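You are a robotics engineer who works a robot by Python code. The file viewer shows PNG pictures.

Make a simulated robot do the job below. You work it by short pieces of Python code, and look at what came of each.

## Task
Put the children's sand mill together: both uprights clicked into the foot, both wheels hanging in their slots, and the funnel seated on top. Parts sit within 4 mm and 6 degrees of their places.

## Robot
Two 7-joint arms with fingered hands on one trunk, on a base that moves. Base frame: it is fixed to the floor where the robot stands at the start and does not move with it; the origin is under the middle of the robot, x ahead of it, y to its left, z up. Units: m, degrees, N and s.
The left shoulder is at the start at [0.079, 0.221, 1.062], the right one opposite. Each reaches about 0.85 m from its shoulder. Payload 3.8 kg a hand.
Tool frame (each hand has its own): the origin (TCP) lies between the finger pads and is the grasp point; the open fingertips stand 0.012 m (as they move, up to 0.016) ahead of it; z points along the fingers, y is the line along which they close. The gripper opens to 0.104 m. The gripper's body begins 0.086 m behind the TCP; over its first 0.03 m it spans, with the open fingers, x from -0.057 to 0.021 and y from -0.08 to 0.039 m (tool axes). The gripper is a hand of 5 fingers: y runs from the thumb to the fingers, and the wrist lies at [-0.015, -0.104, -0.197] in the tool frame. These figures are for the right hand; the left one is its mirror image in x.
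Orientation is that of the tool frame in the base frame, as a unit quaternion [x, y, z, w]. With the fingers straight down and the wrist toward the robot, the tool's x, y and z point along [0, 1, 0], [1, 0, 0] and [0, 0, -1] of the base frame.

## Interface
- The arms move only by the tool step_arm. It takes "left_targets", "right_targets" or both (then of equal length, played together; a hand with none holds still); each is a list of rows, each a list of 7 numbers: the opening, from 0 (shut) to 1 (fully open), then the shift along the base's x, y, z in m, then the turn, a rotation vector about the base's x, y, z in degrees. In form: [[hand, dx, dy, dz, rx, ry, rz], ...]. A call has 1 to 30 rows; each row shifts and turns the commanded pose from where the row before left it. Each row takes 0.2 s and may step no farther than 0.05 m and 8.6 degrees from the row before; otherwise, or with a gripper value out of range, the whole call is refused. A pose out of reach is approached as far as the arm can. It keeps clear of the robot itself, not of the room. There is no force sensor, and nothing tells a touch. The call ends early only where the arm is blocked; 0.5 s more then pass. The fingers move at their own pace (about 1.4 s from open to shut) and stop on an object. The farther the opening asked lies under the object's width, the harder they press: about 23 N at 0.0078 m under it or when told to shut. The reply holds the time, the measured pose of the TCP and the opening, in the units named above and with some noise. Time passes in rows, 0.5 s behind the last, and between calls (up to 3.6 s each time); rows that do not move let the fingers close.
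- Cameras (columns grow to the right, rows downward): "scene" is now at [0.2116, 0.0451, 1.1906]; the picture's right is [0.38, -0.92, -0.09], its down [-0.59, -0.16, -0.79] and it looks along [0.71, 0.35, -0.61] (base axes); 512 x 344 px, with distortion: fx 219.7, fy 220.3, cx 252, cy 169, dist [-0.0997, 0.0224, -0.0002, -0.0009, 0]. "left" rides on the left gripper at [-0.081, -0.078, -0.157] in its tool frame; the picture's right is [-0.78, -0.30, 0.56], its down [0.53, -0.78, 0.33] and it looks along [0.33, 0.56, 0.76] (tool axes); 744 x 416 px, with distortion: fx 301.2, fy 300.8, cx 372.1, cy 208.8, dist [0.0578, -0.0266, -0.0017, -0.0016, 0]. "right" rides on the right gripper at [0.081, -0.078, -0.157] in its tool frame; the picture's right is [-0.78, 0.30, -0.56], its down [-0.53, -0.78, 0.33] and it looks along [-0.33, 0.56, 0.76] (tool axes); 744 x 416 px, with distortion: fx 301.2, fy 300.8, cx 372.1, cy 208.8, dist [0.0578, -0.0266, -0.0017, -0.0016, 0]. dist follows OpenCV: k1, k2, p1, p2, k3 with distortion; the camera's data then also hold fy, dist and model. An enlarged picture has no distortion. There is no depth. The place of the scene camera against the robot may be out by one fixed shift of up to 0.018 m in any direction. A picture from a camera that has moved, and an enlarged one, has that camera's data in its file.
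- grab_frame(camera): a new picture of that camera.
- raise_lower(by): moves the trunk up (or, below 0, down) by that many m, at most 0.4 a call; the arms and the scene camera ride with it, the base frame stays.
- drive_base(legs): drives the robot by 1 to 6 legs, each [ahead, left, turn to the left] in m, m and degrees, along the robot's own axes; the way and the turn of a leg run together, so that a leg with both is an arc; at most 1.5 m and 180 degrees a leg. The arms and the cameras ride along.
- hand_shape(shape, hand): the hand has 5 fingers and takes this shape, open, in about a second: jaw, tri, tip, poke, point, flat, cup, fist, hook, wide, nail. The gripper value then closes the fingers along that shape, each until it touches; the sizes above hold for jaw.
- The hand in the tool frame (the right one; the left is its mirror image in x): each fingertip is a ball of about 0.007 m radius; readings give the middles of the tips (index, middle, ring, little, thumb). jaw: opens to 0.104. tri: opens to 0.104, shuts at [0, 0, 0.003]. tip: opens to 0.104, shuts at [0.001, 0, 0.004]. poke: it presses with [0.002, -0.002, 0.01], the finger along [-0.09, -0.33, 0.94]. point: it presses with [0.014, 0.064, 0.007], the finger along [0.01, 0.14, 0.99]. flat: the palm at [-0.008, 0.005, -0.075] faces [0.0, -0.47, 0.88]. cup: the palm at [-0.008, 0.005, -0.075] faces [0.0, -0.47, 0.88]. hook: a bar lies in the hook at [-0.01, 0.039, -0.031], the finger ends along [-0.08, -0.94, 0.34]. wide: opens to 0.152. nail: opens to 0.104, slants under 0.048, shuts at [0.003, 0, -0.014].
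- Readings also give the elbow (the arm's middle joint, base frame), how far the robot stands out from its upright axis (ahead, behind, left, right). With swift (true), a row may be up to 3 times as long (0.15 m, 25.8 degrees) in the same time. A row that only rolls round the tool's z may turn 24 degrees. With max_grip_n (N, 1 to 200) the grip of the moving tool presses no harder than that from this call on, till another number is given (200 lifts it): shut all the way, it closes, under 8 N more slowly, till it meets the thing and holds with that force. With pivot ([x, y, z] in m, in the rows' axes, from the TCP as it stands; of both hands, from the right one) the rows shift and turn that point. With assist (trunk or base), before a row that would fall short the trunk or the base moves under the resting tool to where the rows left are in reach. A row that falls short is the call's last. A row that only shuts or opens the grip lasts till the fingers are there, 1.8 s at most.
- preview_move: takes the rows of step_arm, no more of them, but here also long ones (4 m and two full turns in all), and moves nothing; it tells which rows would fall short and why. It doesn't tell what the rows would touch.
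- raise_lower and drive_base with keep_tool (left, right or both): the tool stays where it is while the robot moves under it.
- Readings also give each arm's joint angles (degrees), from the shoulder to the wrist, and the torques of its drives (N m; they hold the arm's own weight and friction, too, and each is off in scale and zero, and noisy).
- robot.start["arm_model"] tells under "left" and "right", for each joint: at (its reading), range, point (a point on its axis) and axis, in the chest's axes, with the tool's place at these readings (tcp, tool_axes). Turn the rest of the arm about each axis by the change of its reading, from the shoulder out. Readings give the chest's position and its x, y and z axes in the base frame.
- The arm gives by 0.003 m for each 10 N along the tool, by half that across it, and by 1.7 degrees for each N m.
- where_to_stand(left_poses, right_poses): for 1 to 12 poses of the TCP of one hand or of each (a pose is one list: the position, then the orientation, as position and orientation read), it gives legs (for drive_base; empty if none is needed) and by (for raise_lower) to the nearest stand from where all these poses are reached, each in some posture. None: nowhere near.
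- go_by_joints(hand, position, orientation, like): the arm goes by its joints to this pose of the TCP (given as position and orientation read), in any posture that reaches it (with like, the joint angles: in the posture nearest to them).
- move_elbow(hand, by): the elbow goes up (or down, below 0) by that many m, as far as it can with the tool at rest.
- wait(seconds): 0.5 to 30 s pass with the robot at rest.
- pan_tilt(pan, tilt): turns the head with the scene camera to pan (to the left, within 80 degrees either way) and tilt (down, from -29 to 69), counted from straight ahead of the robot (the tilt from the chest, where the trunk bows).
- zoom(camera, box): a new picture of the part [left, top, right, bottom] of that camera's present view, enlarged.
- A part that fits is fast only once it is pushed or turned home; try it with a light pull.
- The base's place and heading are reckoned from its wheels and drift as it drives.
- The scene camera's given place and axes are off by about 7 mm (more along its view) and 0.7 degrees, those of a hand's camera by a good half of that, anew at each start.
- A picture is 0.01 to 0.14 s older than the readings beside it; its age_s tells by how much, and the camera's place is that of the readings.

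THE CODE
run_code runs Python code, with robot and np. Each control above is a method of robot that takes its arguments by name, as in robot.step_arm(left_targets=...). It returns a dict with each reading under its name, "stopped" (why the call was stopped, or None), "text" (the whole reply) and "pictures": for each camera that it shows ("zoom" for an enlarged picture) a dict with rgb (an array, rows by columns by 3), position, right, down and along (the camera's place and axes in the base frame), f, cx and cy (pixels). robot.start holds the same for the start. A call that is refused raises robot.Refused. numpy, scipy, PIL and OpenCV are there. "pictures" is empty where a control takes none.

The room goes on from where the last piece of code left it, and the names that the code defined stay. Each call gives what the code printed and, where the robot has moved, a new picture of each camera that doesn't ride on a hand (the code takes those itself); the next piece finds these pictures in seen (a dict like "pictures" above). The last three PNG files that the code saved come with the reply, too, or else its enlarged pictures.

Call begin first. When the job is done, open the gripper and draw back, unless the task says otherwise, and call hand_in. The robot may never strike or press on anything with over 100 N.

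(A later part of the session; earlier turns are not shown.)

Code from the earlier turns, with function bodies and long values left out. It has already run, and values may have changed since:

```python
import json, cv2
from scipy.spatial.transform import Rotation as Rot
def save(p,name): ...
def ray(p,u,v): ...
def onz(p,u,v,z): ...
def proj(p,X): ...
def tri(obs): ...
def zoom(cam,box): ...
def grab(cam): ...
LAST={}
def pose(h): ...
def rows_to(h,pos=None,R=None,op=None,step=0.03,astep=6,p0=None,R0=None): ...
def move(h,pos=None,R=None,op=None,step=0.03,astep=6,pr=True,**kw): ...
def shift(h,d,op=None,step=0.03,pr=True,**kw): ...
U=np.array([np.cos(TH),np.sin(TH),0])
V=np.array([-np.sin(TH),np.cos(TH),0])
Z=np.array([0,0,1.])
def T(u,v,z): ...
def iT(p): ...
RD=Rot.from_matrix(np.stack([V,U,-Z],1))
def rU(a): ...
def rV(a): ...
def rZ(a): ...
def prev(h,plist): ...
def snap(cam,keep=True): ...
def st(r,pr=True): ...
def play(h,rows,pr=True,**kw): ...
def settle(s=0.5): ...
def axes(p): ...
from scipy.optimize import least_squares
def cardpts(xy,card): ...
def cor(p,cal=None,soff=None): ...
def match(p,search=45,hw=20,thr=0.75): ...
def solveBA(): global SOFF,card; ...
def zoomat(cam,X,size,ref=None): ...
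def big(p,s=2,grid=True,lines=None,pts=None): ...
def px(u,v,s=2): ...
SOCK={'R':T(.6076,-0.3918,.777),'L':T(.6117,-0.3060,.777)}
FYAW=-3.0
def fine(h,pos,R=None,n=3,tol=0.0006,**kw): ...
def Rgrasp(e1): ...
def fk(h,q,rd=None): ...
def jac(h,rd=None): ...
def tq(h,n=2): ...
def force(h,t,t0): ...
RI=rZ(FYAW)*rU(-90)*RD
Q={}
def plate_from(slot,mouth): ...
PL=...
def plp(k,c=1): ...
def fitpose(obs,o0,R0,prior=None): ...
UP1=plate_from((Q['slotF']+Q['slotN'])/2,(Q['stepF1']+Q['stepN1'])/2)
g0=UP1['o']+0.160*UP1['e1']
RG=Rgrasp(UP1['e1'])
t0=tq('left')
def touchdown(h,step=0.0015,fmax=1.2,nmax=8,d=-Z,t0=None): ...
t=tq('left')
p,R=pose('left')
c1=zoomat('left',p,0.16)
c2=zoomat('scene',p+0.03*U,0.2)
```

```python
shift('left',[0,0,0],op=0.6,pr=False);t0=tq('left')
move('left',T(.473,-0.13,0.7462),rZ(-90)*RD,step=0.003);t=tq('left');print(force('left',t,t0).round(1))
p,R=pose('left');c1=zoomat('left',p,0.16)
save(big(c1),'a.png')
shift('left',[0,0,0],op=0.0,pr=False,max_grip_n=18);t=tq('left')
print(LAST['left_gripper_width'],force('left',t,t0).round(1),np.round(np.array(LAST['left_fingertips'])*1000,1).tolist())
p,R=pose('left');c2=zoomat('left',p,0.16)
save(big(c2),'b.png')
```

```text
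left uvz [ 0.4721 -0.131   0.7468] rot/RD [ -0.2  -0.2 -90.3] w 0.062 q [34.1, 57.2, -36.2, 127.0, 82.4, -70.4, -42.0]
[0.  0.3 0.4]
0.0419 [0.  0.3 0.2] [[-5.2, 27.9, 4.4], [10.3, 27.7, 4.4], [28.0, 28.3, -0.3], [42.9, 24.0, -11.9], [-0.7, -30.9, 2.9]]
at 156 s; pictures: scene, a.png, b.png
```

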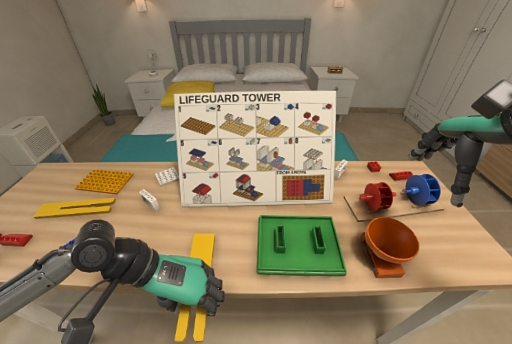

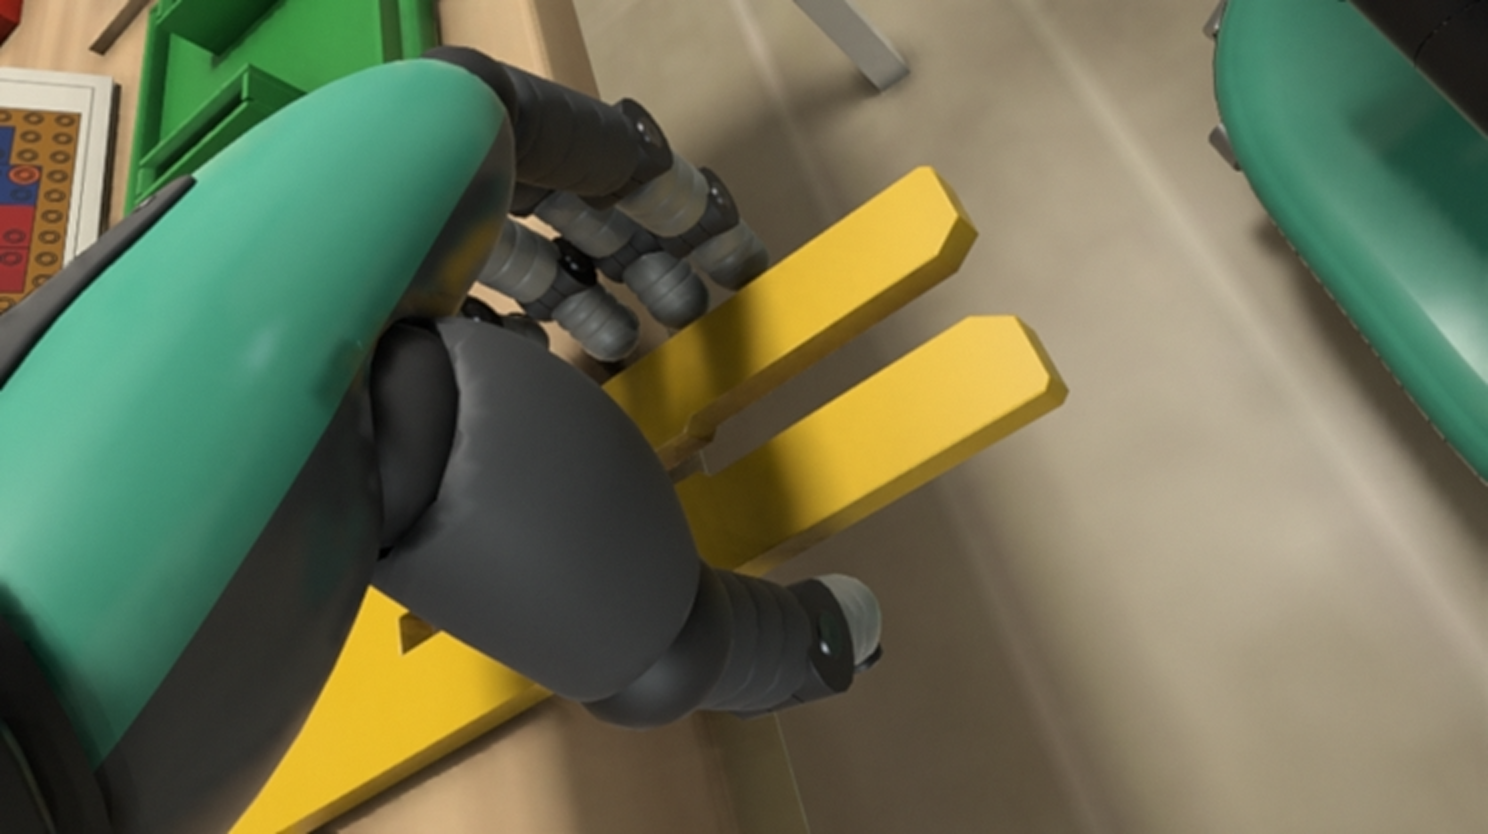

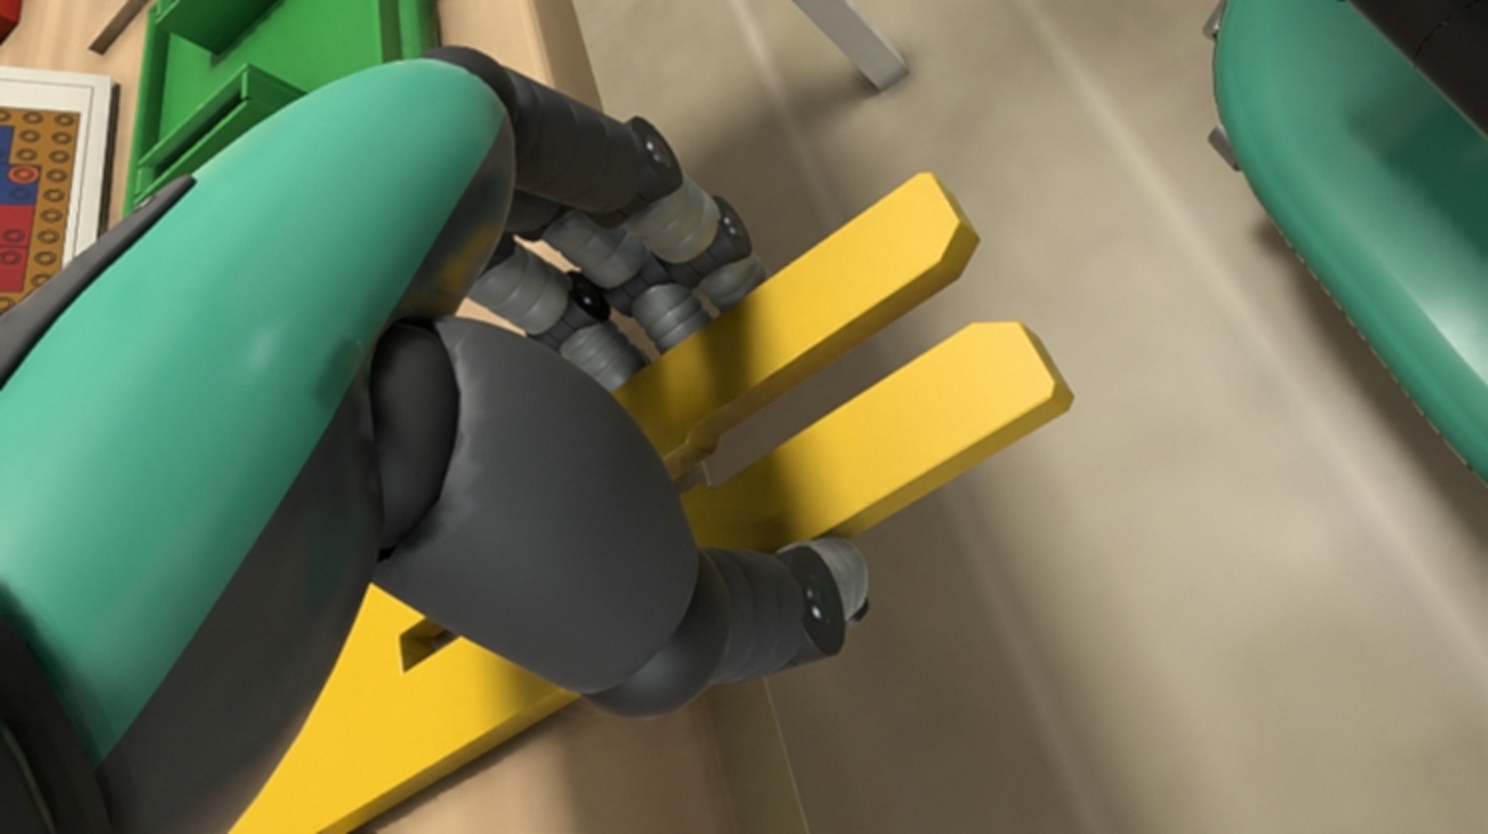

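```python
def ymask(rgb):
    hsv=cv2.cvtColor(rgb,cv2.COLOR_RGB2HSV)
    return ((hsv[...,0]>=17)&(hsv[...,0]<=32)&(hsv[...,1]>150)&(hsv[...,2]>50)).astype(np.uint8)
p,R=pose('left')
ob={'slotN':(403,671),'slotF':(399,634),'stepN1':(709,486),'mouthF':(940,261),'mouthF2':(958,228),'mouthN':(973,323),'mouthN2':(1019,322),'topN2':(1056,384),'topN':(1051,398),'topF2':(930,174),'topF':(921,172)}
R0=R*Rot.from_matrix(np.diag([-1,1,-1.]))
o,Rp,e=fitpose([(c2,plp(k),px(*v)) for k,v in ob.items()],p+R.apply([0.16,0,0.003]),R0)
print(e,R.inv().apply(o+Rp.apply([0.16,0,0])-p),(R0.inv()*Rp).as_rotvec(degrees=True))
shift('left',[0,0,0.012],step=0.004,pr=False)
shift('left',0.05*U,step=0.012)
ims=[]
for i in range(3):
    p,R=pose('left');c=zoomat('left',p,0.16);ims.append(c['rgb']);m=ymask(c['rgb']);ys,xs=np.nonzero(m);print(LAST['time_s'],LAST['left_gripper_width'],m.sum(),xs.mean().round(2),ys.mean().round(2))
    settle(3)
save(np.vstack([np.hstack([c2['rgb'],ims[0]]),np.hstack(ims[1:])]),'a.png')
```

```text
[-0.3  0.3 -0.4 -0.5  2.   0.9 -0.7  0.4  0.6 -2.8 -0.1  0.3 -0.3  0.8 -1.1  0.  -0.1 -0.   0.6  0.2 -0.1  0.3] [ 0.0073 -0.0023  0.0041] [-0.18    0.0362  1.5193]
  left uvz [ 0.5226 -0.1304  0.7595] rot/RD [  0.2  -0.3 -90.1] w 0.0415 q [42.1, 50.7, -37.2, 117.4, 83.8, -75.8, -44.9]
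158.4 0.0415 32270 341.07 246.23
161.4 0.0415 32653 340.14 247.06
164.4 0.0415 33162 338.74 248.46
at 167 s; pictures: scene, a.png
```

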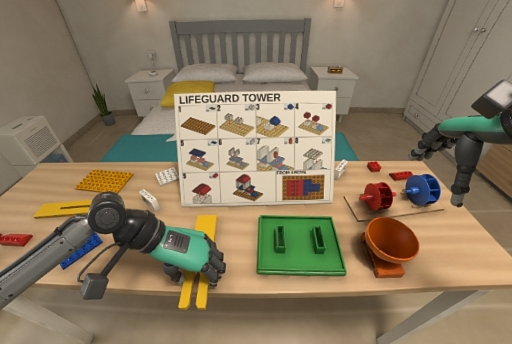

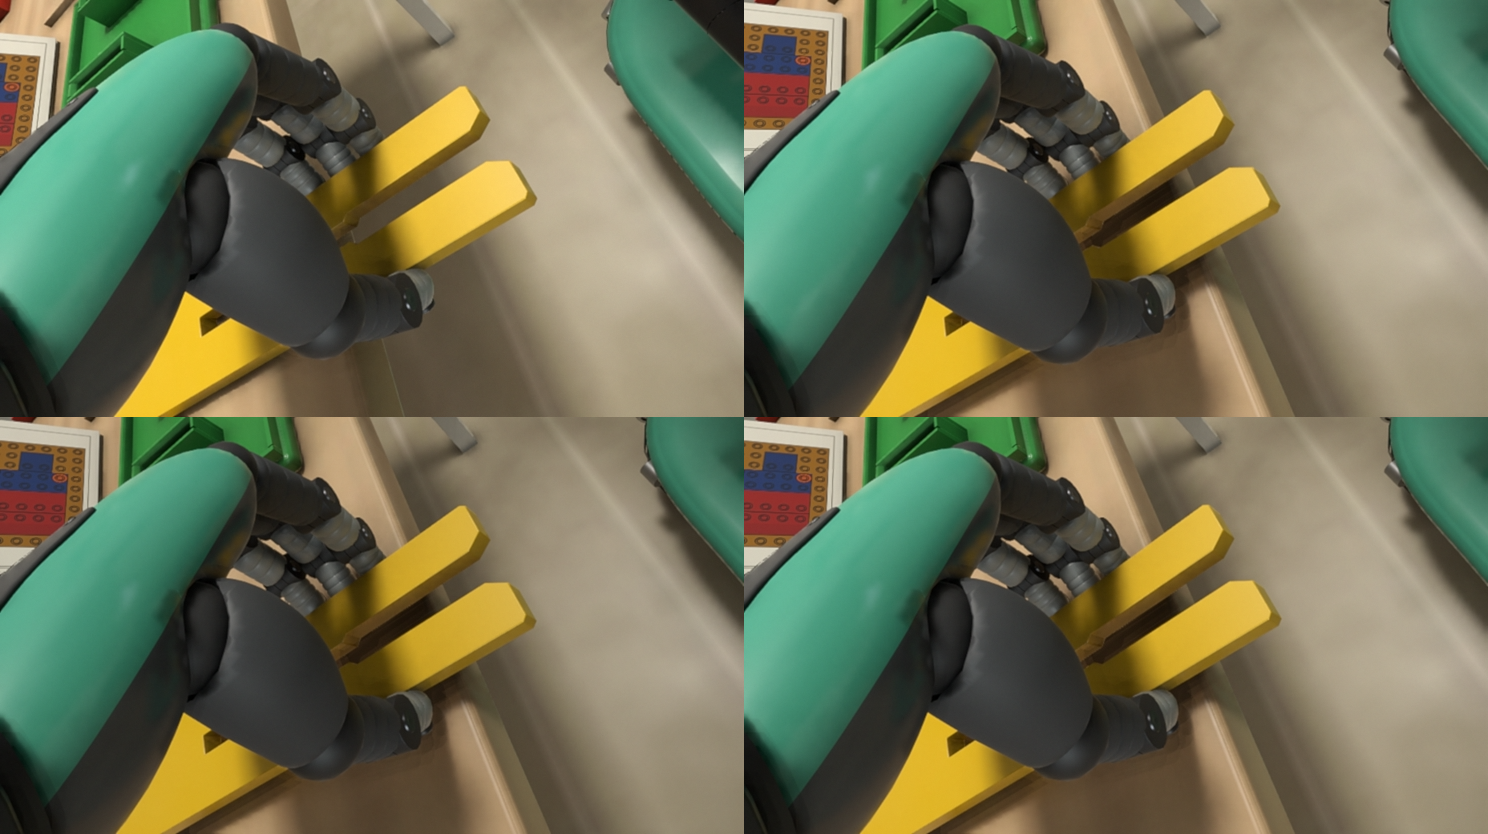

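```python
from scipy.ndimage import map_coordinates
order=['baseN2','baseN','topN','topN2','mouthN2','mouthN','stepN1','stepN0','slotN','slotF','stepF0','stepF1','mouthF','mouthF2','topF2','topF','baseF','baseF2']
POLY=np.array([PL[k] for k in order])/1000;TH2=0.005
def plate_edges():
    E=[];n=len(POLY)
    for i in range(n):
        a,b=POLY[i],POLY[(i+1)%n]
        for c in(TH2,-TH2):E.append((np.r_[a,c],np.r_[b,c]))
    return E
def yscore(rgb):
    f=rgb.astype(np.float32)+1
    sat=1-f[...,2]/np.maximum(f[...,0],f[...,1]);hue=f[...,1]/f[...,0]
    return np.clip((sat-0.5)/0.25,0,1)*((hue>0.6)&(hue<0.95)&(f[...,0]>35))
def render_mask(p,o,R):
    m=np.zeros(p['rgb'].shape[:2],np.uint8);n=len(POLY)
    t=proj(p,o+R.apply(np.c_[POLY,np.full(n,TH2)]));b=proj(p,o+R.apply(np.c_[POLY,np.full(n,-TH2)]))
    I=lambda a:np.round(np.array(a)*16).astype(np.int32)
    cv2.fillPoly(m,[I(t)],1,8,4);cv2.fillPoly(m,[I(b)],1,8,4)
    for i in range(n): cv2.fillPoly(m,[I([t[i],t[(i+1)%n],b[(i+1)%n],b[i]])],1,8,4)
    return m
def fitplate(views,o,R,searches=(25,12,6,3),prior=(20,20,20,3,3,3)):
    Ys=[yscore(p['rgb']) for p in views];o=np.array(o,float)
    for S in searches:
        obs=[]
        for p,Y in zip(views,Ys):
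            m=render_mask(p,o,R);Hh,Ww=m.shape;XS=[];NS=[];TS=[]
            for a,b in plate_edges():
                L=np.linalg.norm(b-a);k=int(L/0.002)
                if k<2: continue
                X=a+(b-a)*((np.arange(k)+0.5)/k)[:,None];uv=proj(p,o+R.apply(X));d=uv[-1]-uv[0];d/=np.linalg.norm(d)+1e-9;nn=np.array([-d[1],d[0]])
                for x,q in zip(X,uv):
                    if not(4<q[0]<Ww-5 and 4<q[1]<Hh-5): continue
                    q1=np.round(q+2*nn).astype(int);q2=np.round(q-2*nn).astype(int);m1,m2=m[q1[1],q1[0]],m[q2[1],q2[0]]
                    if m1==m2: continue
                    no=nn if m2 else -nn
                    s=np.arange(-S,S+0.1,0.5);v=map_coordinates(Y,[q[1]+s*no[1],q[0]+s*no[0]],order=1,mode='nearest')
                    c=np.nonzero((v[:-1]>=0.5)&(v[1:]<0.5))[0]
                    if len(c)==0: continue
                    j=c[np.argmin(np.abs(s[c]))];ss=s[j]+0.5*(v[j]-0.5)/(v[j]-v[j+1])
                    XS.append(x);NS.append(no);TS.append(q+ss*no)
            if XS: obs.append((p,np.array(XS),np.array(NS),np.array(TS)))
        def res(x):
            Rr=Rot.from_rotvec(x[3:6])*R;oo=o+x[:3]
            return np.concatenate([((proj(p,oo+Rr.apply(X))-Tt)*N).sum(1)+x[6+i] for i,(p,X,N,Tt) in enumerate(obs)]+[x[:6]*np.array(prior),x[6:]*1.0])
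        s=least_squares(res,np.zeros(6+len(obs)),loss='cauchy',f_scale=max(0.4,S/8),x_scale=[.001]*3+[.01]*3+[1]*len(obs))
        o=o+s.x[:3];R=Rot.from_rotvec(s.x[3:6])*R
    return o,R,dict(n=[len(x[1]) for x in obs],med=round(float(np.median(np.abs(s.fun))),2),bias=s.x[6:].round(2))
def plines(o,R): return [(o+R.apply(a),o+R.apply(b)) for a,b in plate_edges()]
FL=Rot.from_matrix(np.diag([-1,1,-1.]))
INH=dict(o=np.array([0.167,-0.002,0.004]),R=FL)
def inhand(views=None,h='left',show=None,**kw):
    p,R=pose(h)
    if views is None: views=[zoomat(h,p,0.16)]
    o,Rp,info=fitplate(views,p+R.apply(INH['o']),R*INH['R'],**kw)
    INH['o']=R.inv().apply(o-p);INH['R']=R.inv()*Rp
    print('t',LAST['time_s'],'w',LAST[h+'_gripper_width'],'base in tool',(INH['o']*1000).round(1),'pt160',((INH['o']+INH['R'].apply([.16,0,0]))*1000).round(1),'rot',(INH['R']*FL.inv()).as_rotvec(degrees=True).round(2),info)
    if show:
        for v,n in zip(views,show): save(big(v,lines=plines(o,Rp)),n)
    return o,Rp
for im in [c2['rgb']]+ims:
    v=dict(c);v['rgb']=im;inhand([v])
inhand(show=['a.png']);print(np.round(np.array(LAST['left_fingertips'])*1000,1).tolist())
```

```text
t 167.4 w 0.0415 base in tool [166.3 -12.3  -4.7] pt160 [ 6.5 -5.5 -2.1] rot [ 4.5   0.81 -2.48] {'n': [169], 'med': 0.25, 'bias': array([-1.6])}
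t 167.4 w 0.0415 base in tool [169.2  -6.8   7.1] pt160 [ 9.2 -4.   3.6] rot [ 3.63 -1.3  -0.97] {'n': [165], 'med': 0.58, 'bias': array([0.84])}
t 167.4 w 0.0415 base in tool [168.8  -4.7  15.6] pt160 [ 9.  -2.7  6.5] rot [ 0.9  -3.27 -0.69] {'n': [168], 'med': 0.63, 'bias': array([0.86])}
t 167.4 w 0.0415 base in tool [168.8  -6.4  16.7] pt160 [ 9.1 -2.4  7.5] rot [ 0.9  -3.31 -1.39] {'n': [167], 'med': 0.72, 'bias': array([1.28])}
t 167.4 w 0.0415 base in tool [168.9  -5.3  15.9] pt160 [ 9.1 -2.3  7.9] rot [-0.03 -2.86 -1.06] {'n': [174], 'med': 0.65, 'bias': array([1.11])}
[[-5.2, 27.9, 4.4], [10.2, 27.0, 2.5], [27.0, 28.7, 0.5], [42.9, 24.0, -11.9], [-0.7, -31.7, 3.4]]
at 167 s; pictures: a.png
```

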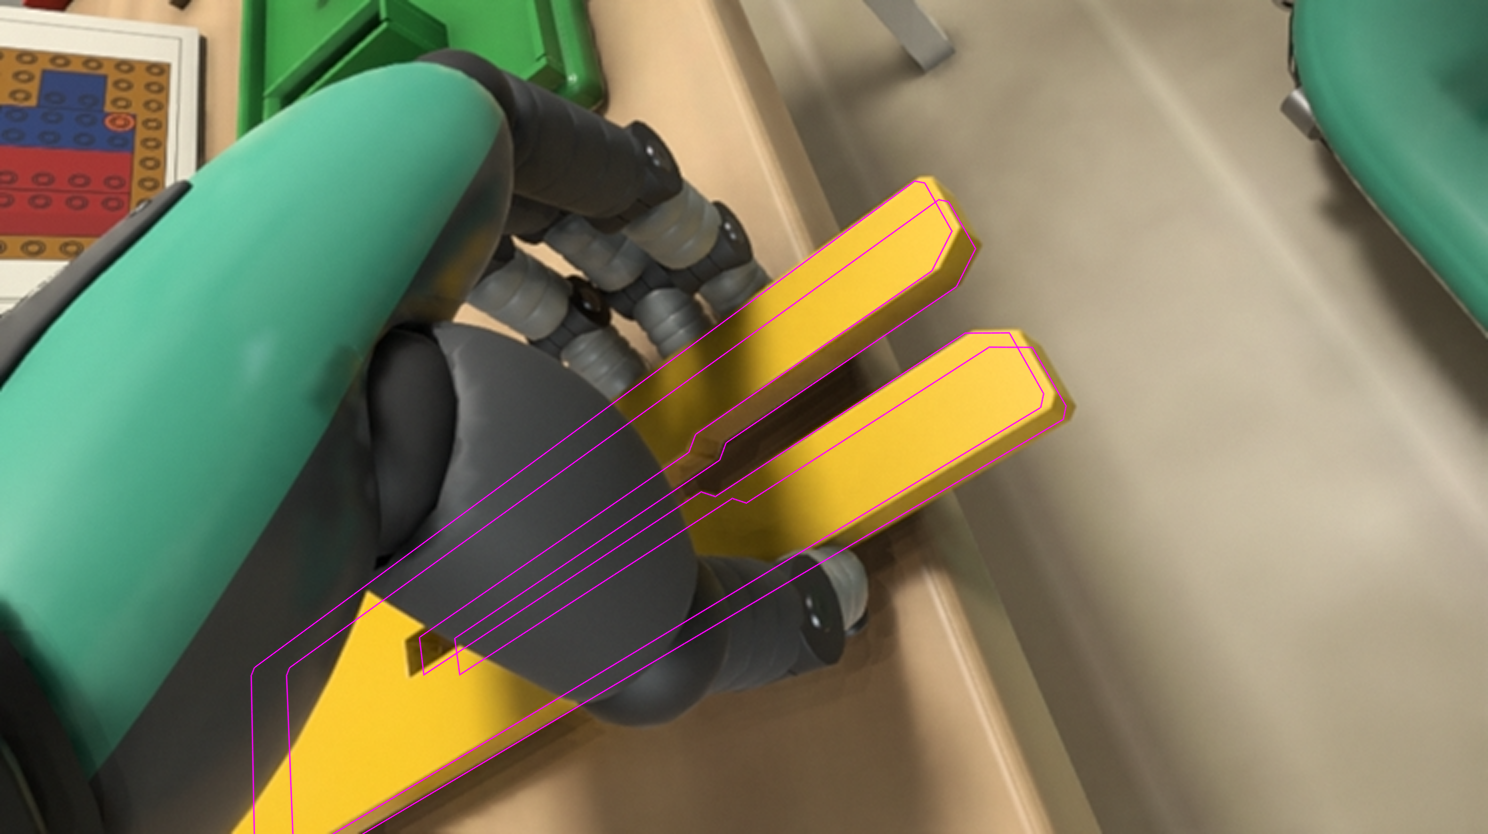

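```python
move('left',T(.55,-0.13,0.81),rZ(-55)*RD,step=0.02,astep=6,pr=False)
move('left',T(.58,-0.12,0.85),rZ(-20)*rU(-15)*RD,step=0.02,astep=6)
if LAST['left_gripper_width']>0.038:
    move('left',T(.60,-0.20,0.975),RI,step=0.02,astep=5);settle()
p,R=pose('left');c1=zoomat('left',p,0.2);c2=zoomat('scene',p-0.05*Z,0.22)
save(big(c1),'a.png');save(big(c2),'b.png')
```

```text
!! pos err [ 0.0006  0.0021 -0.0022]
  left uvz [ 0.5782 -0.121   0.8518] rot/RD [-14.8   3.1 -19.8] w 0.0415 q [42.8, 50.3, -26.1, 128.1, 58.5, -78.6, 35.4]
  left uvz [ 0.5993 -0.201   0.9738] rot/RD [-90.2   2.6  -2.1] w 0.0417 q [19.7, 27.4, -6.6, 124.3, 82.4, -44.2, 50.8]
at 175 s; pictures: scene, a.png, b.png
```

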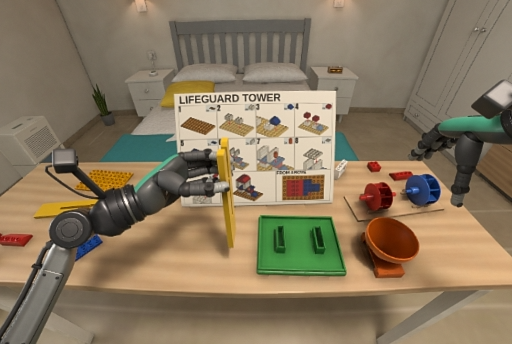

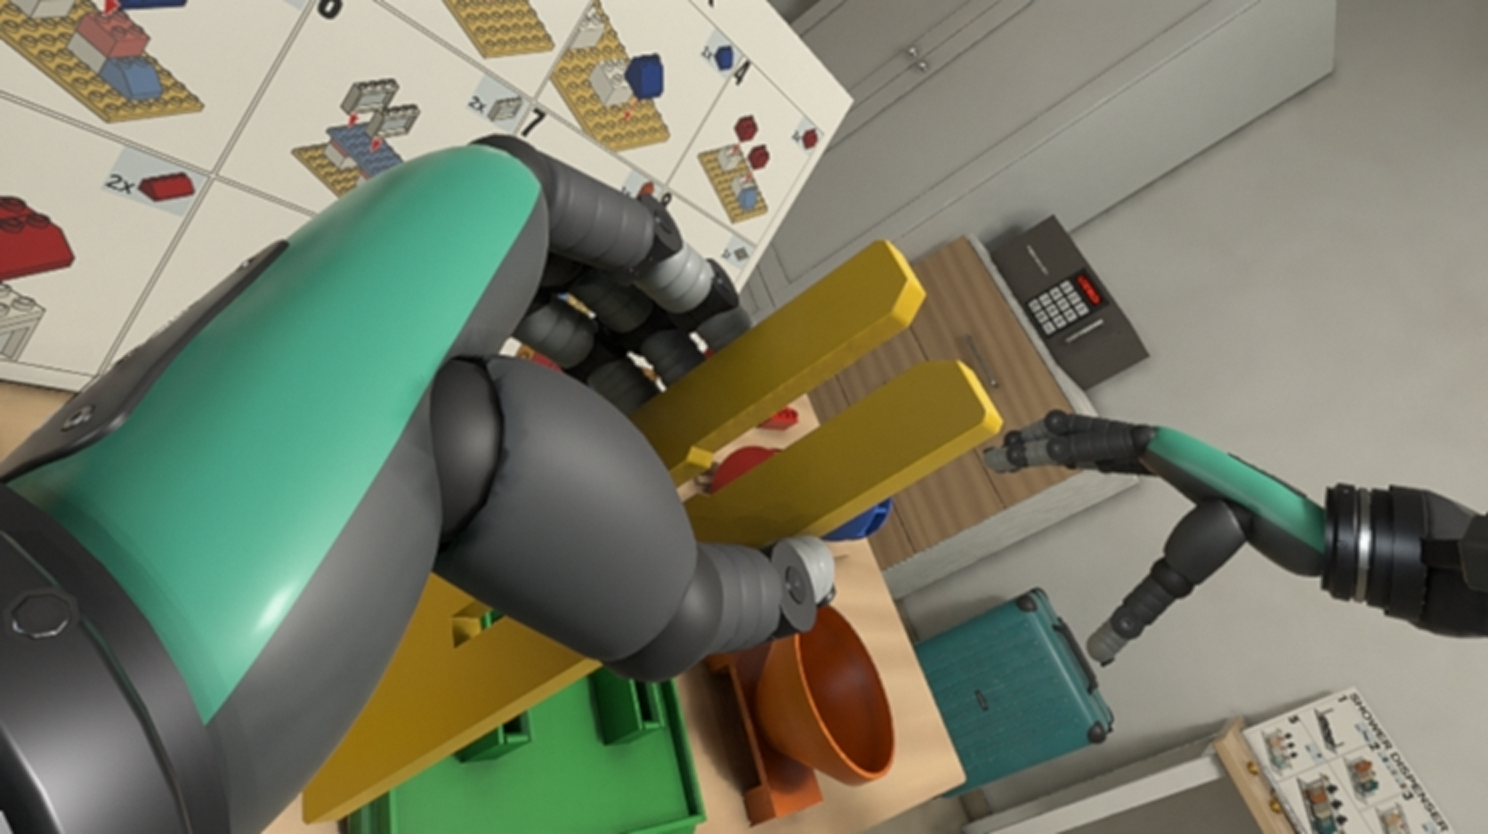

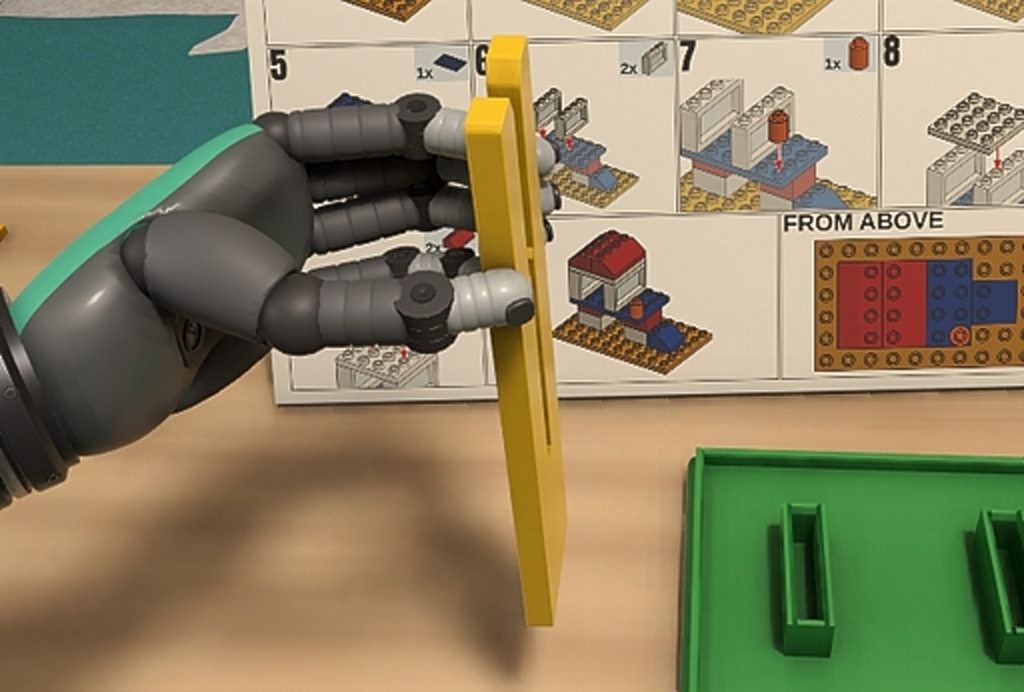

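```python
RV=(T(.64,-0.56,.90),rU(35)*RD)
prev('right',[RV])
move('right',*RV,op=0.3)
move('left',SOCK['R']+Z*0.20+V*0.002,RI,step=0.02);settle()
p,R=pose('left')
d1=zoomat('scene',SOCK['R']+Z*0.125,0.23);d2=zoomat('right',SOCK['R']+Z*0.10,0.25);d3=zoomat('left',p-0.04*Z,0.2)
save(big(d1),'a.png');save(big(d2),'b.png');save(big(d3),'c.png')
```

```text
every row is in reach
  right uvz [ 0.6387 -0.559   0.8975] rot/RD [35.1 -0.1 -0.4] w 0.0308 q [87.9, 88.6, -75.5, 107.2, 110.0, -42.9, 21.4]
  left uvz [ 0.6099 -0.3875  0.9777] rot/RD [-90.    2.1  -2.6] w 0.0416 q [36.6, 11.9, -36.4, 114.5, 42.2, -34.3, 77.3]
  !! pos err [0.0005 0.0032 0.0007]
at 180 s; pictures: scene, a.png, b.png, c.png
```

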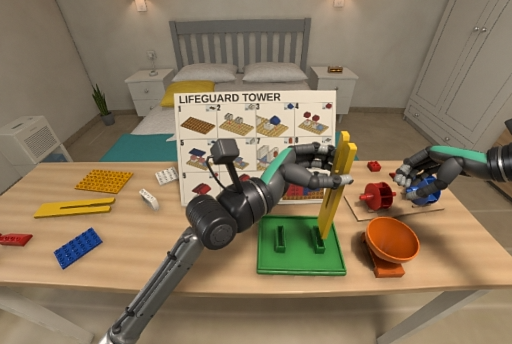

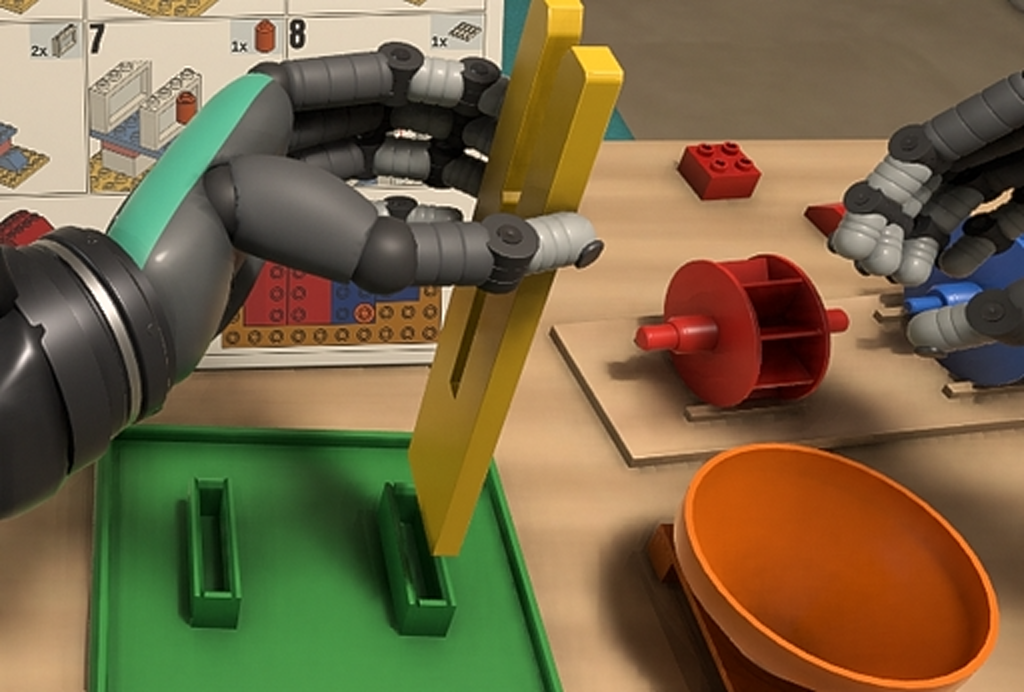

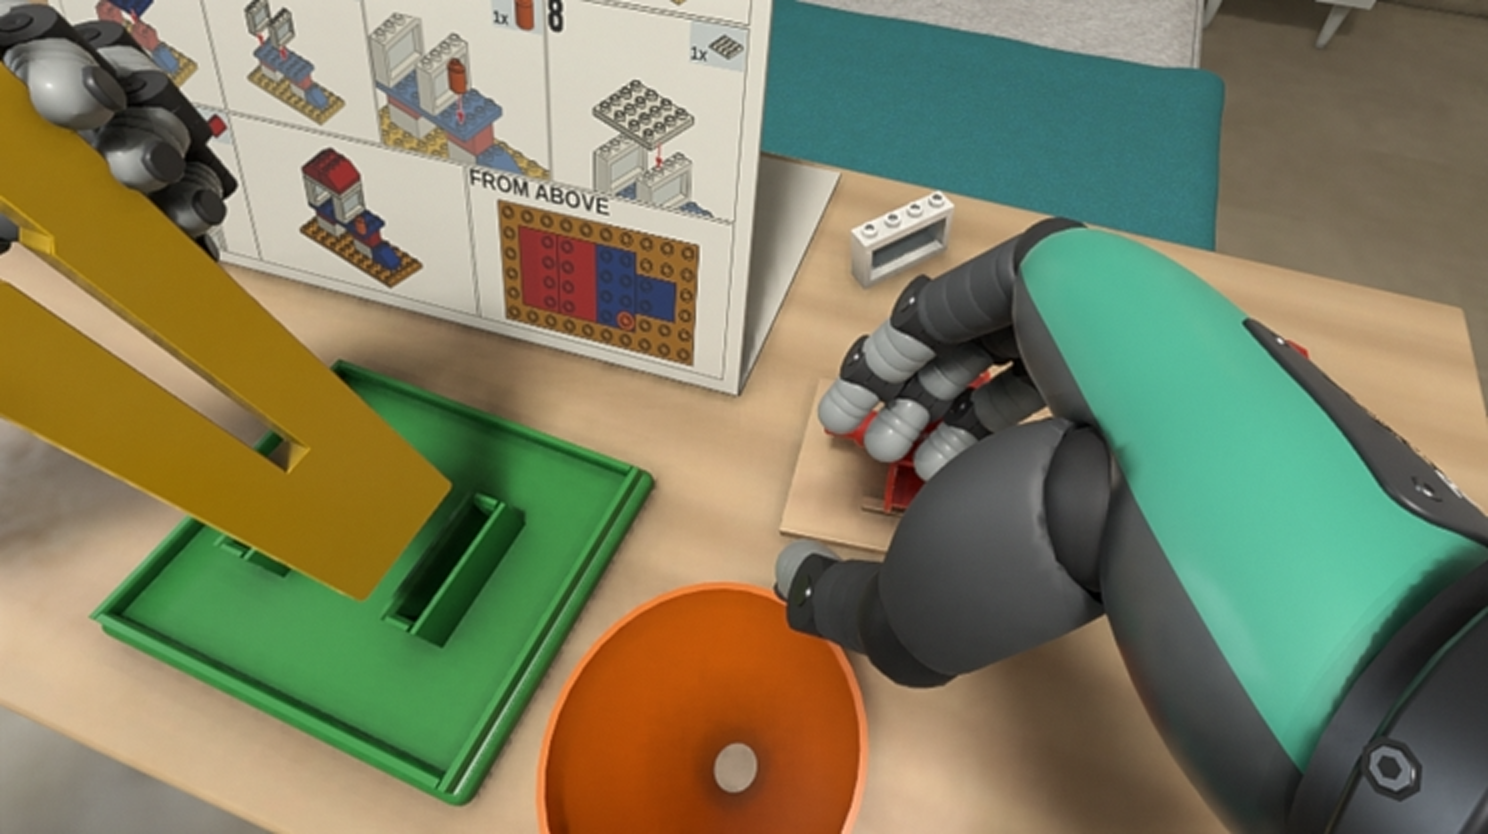

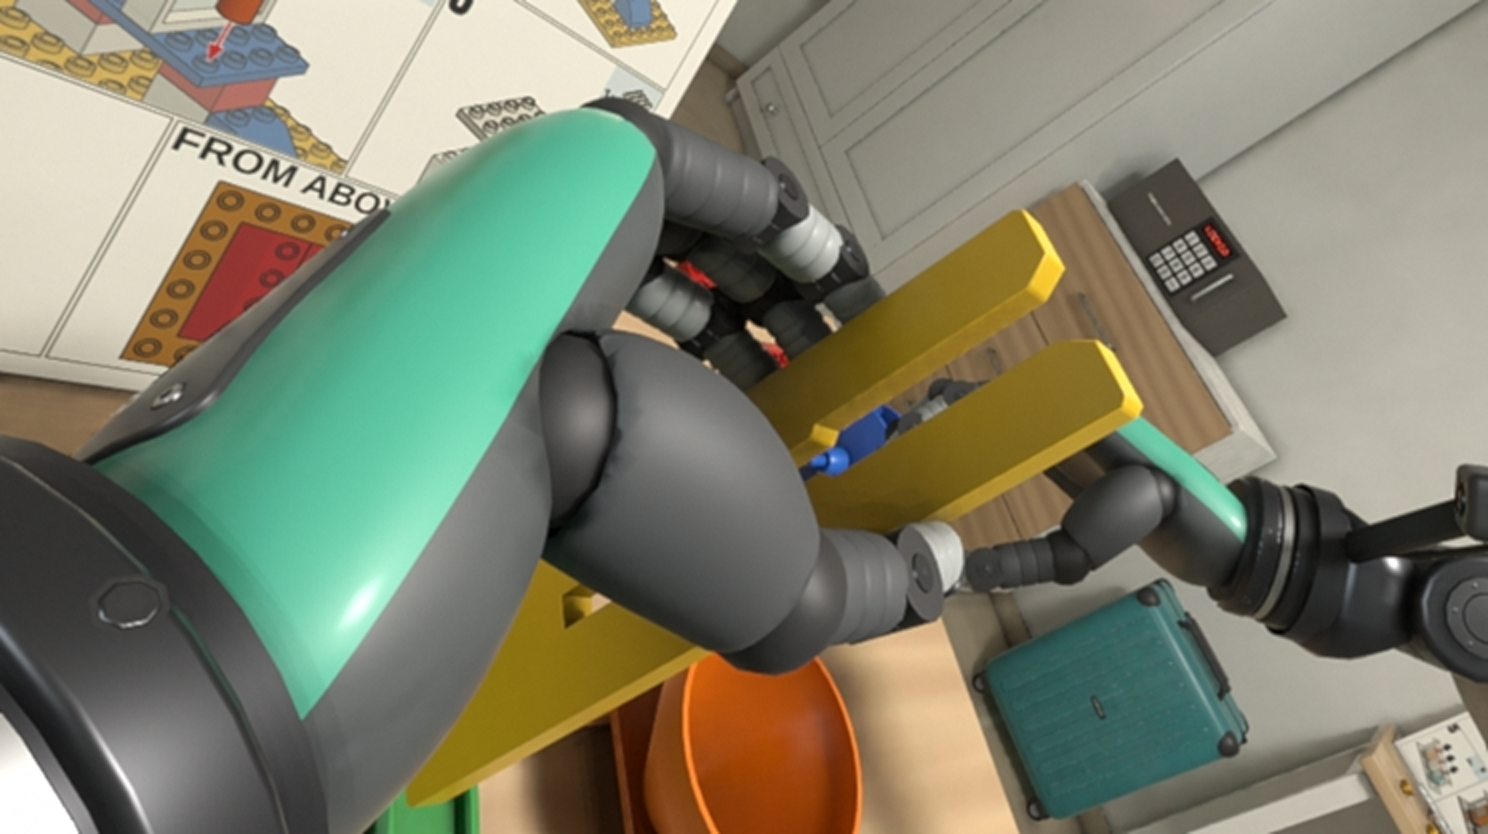

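```python
def yscore(rgb):
    f=rgb.astype(np.float32)+1
    hue=f[...,1]/f[...,0]
    y=(np.minimum(f[...,0],f[...,1]*1.25)-f[...,2])/(f[...,0]+8)
    return np.clip((y-0.5)/0.25,0,1)*((hue>0.6)&(hue<1.15)&(f[...,0]>35))
def socklines(s,yaw=None):
    Rr=rZ(FYAW if yaw is None else yaw);a,b=Rr.apply(U),Rr.apply(V);L=[]
    for hu,hv in((.0293,.0093),):
        c=[s+a*i*hu+b*j*hv for i,j in((1,1),(1,-1),(-1,-1),(-1,1))];L+=[(c[i],c[(i+1)%4]) for i in range(4)]
    return L
INH=dict(o=np.array([0.167,-0.004,0.0]),R=FL)
o,Rp=inhand([d1,d2,d3]);o,Rp=inhand([d1,d2,d3],searches=(8,4,2))
RPT=Rot.from_matrix(np.stack([Z,rZ(FYAW).apply(U),rZ(FYAW).apply(V)],1))
print('base vs socket',iT(o-SOCK['R'])*1000,'tilt',iT((Rp*RPT.inv()).as_rotvec(degrees=True)))
for v,n in zip((d1,d2,d3),'abc'): save(big(v,lines=plines(o,Rp)+socklines(SOCK['R'])+socklines(SOCK['L'])),n+'.png')
```

```text
t 179.6 w 0.0418 base in tool [168.5  -3.5   3. ] pt160 [ 8.5 -1.6  2.9] rot [ 0.82 -0.04 -0.7 ] {'n': [176, 301, 170], 'med': 0.35, 'bias': array([-0.46, -1.28, -1.31])}
t 179.6 w 0.0418 base in tool [168.4  -3.5   3. ] pt160 [ 8.5 -1.6  2.9] rot [ 0.92 -0.06 -0.69] {'n': [168, 244, 155], 'med': 0.26, 'bias': array([-0.38, -1.16, -1.28])}
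base vs socket [-2.9912  1.0886 29.5549] tilt [ 0.0152  0.619  -0.8927]
at 180 s; pictures: a.png, b.png, c.png
```

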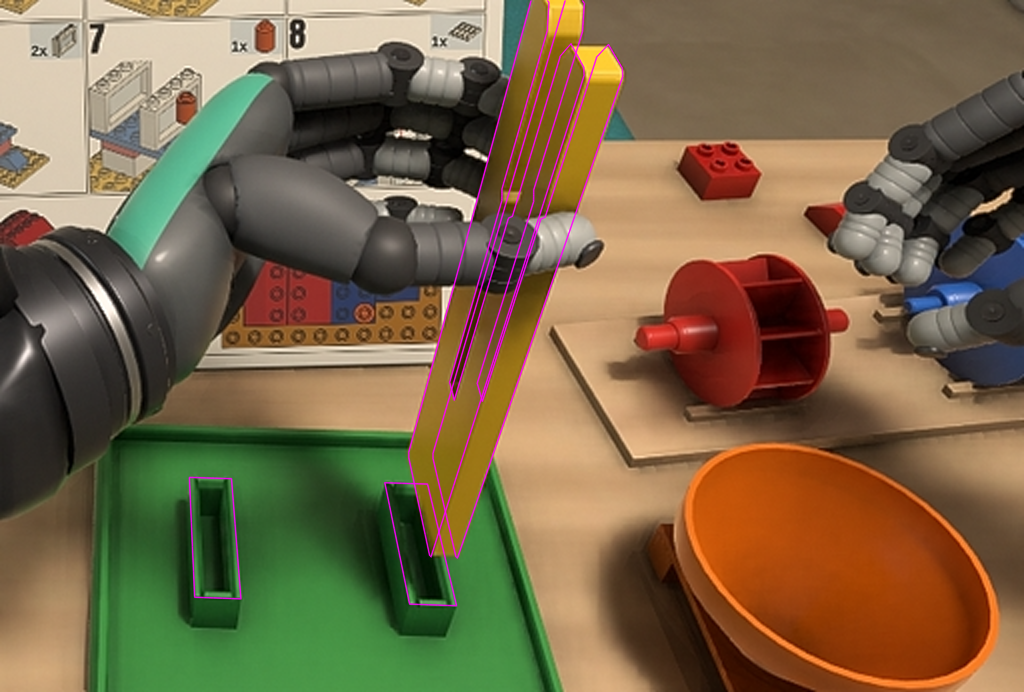

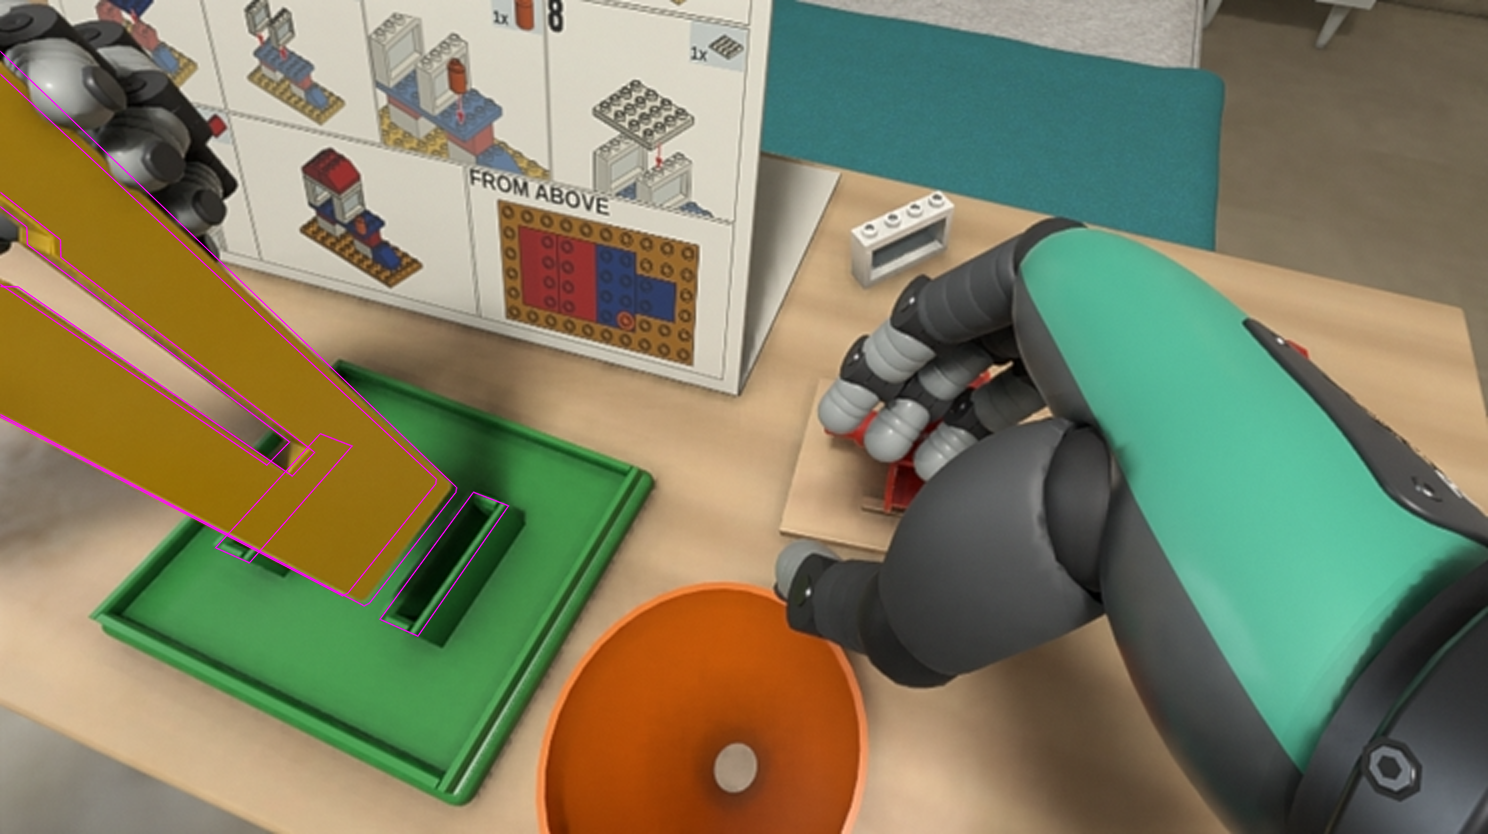

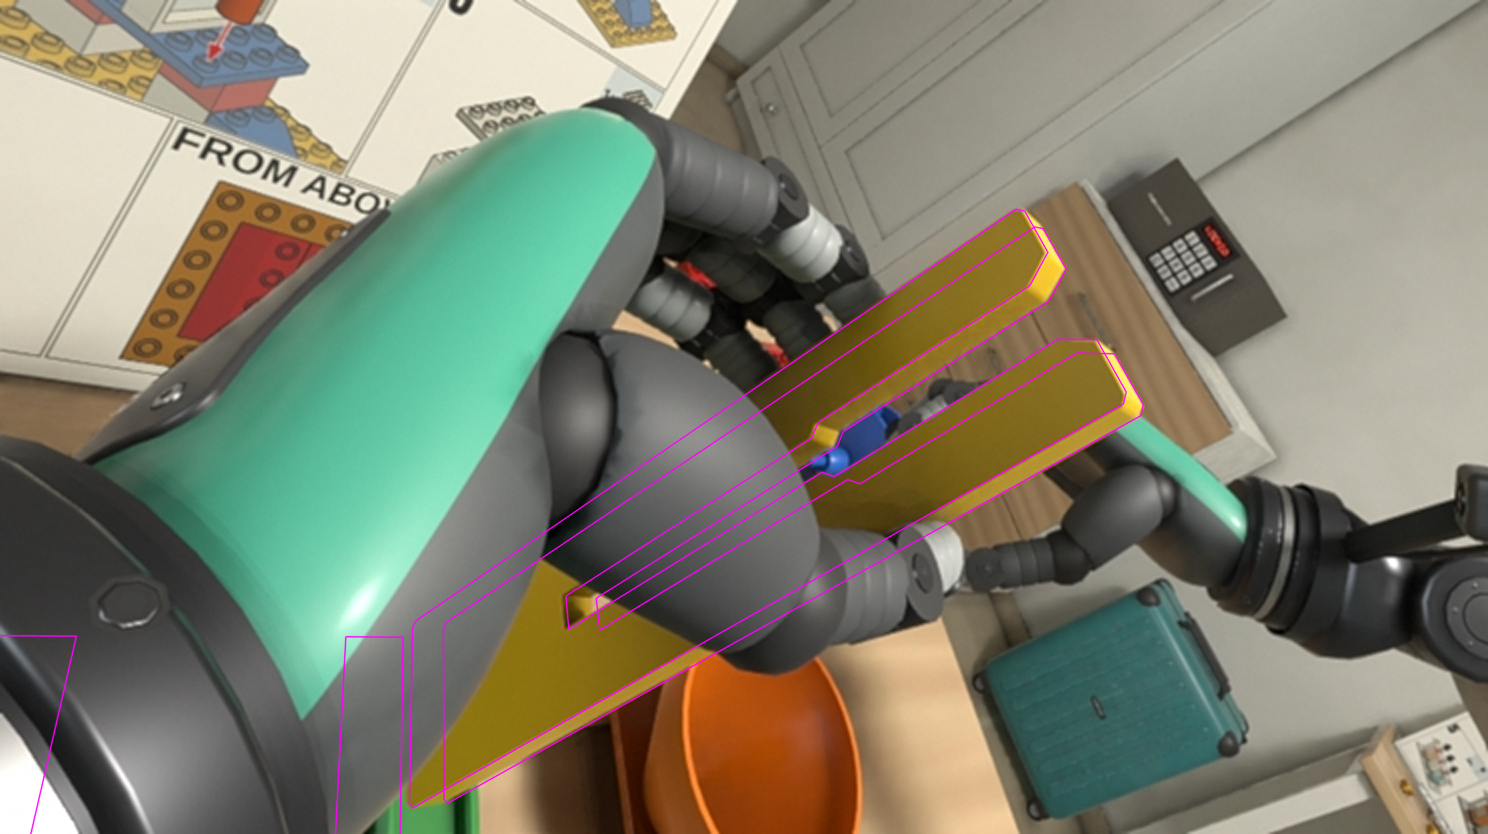

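```python
def toolfor(o,Rp):
    R=Rp*INH['R'].inv();return o-R.apply(INH['o']),R
pt,Rt=toolfor(SOCK['R']+Z*0.005,RPT)
move('left',pt,Rt,step=0.01);settle()
def look(s,names='ab'):
    global d1,d2,e1_,e2_
    p,R=pose('left')
    d1=zoomat('scene',s+Z*0.11,0.23);d2=zoomat('right',s+Z*0.08,0.2);d3=zoomat('left',p-0.04*Z,0.2)
    o,Rp=inhand([d1,d2,d3],searches=(10,5,2))
    print('base vs socket',(iT(o-s)*1000).round(1),'tilt',iT((Rp*RPT.inv()).as_rotvec(degrees=True)).round(2))
    e1_=zoomat('scene',s,0.07);e2_=zoomat('right',s,0.08)
    save(big(e1_),'a.png');save(big(e2_),'b.png')
    return o,Rp
o,Rp=look(SOCK['R'])
```

```text
left uvz [ 0.6102 -0.3904  0.9521] rot/RD [-90.    1.   -1.9] w 0.0418 q [34.0, 12.4, -37.4, 113.1, 41.5, -30.4, 75.1]
t 181.4 w 0.0418 base in tool [167.8  -7.2   0.4] pt160 [ 7.9 -2.8  0.4] rot [ 1.53 -0.01 -1.57] {'n': [176, 289, 144], 'med': 0.43, 'bias': array([ 0.15, -1.16, -1.56])}
base vs socket [-2.5  1.1  7.4] tilt [ 0.05  0.85 -0.49]
at 181 s; pictures: scene, a.png, b.png
```

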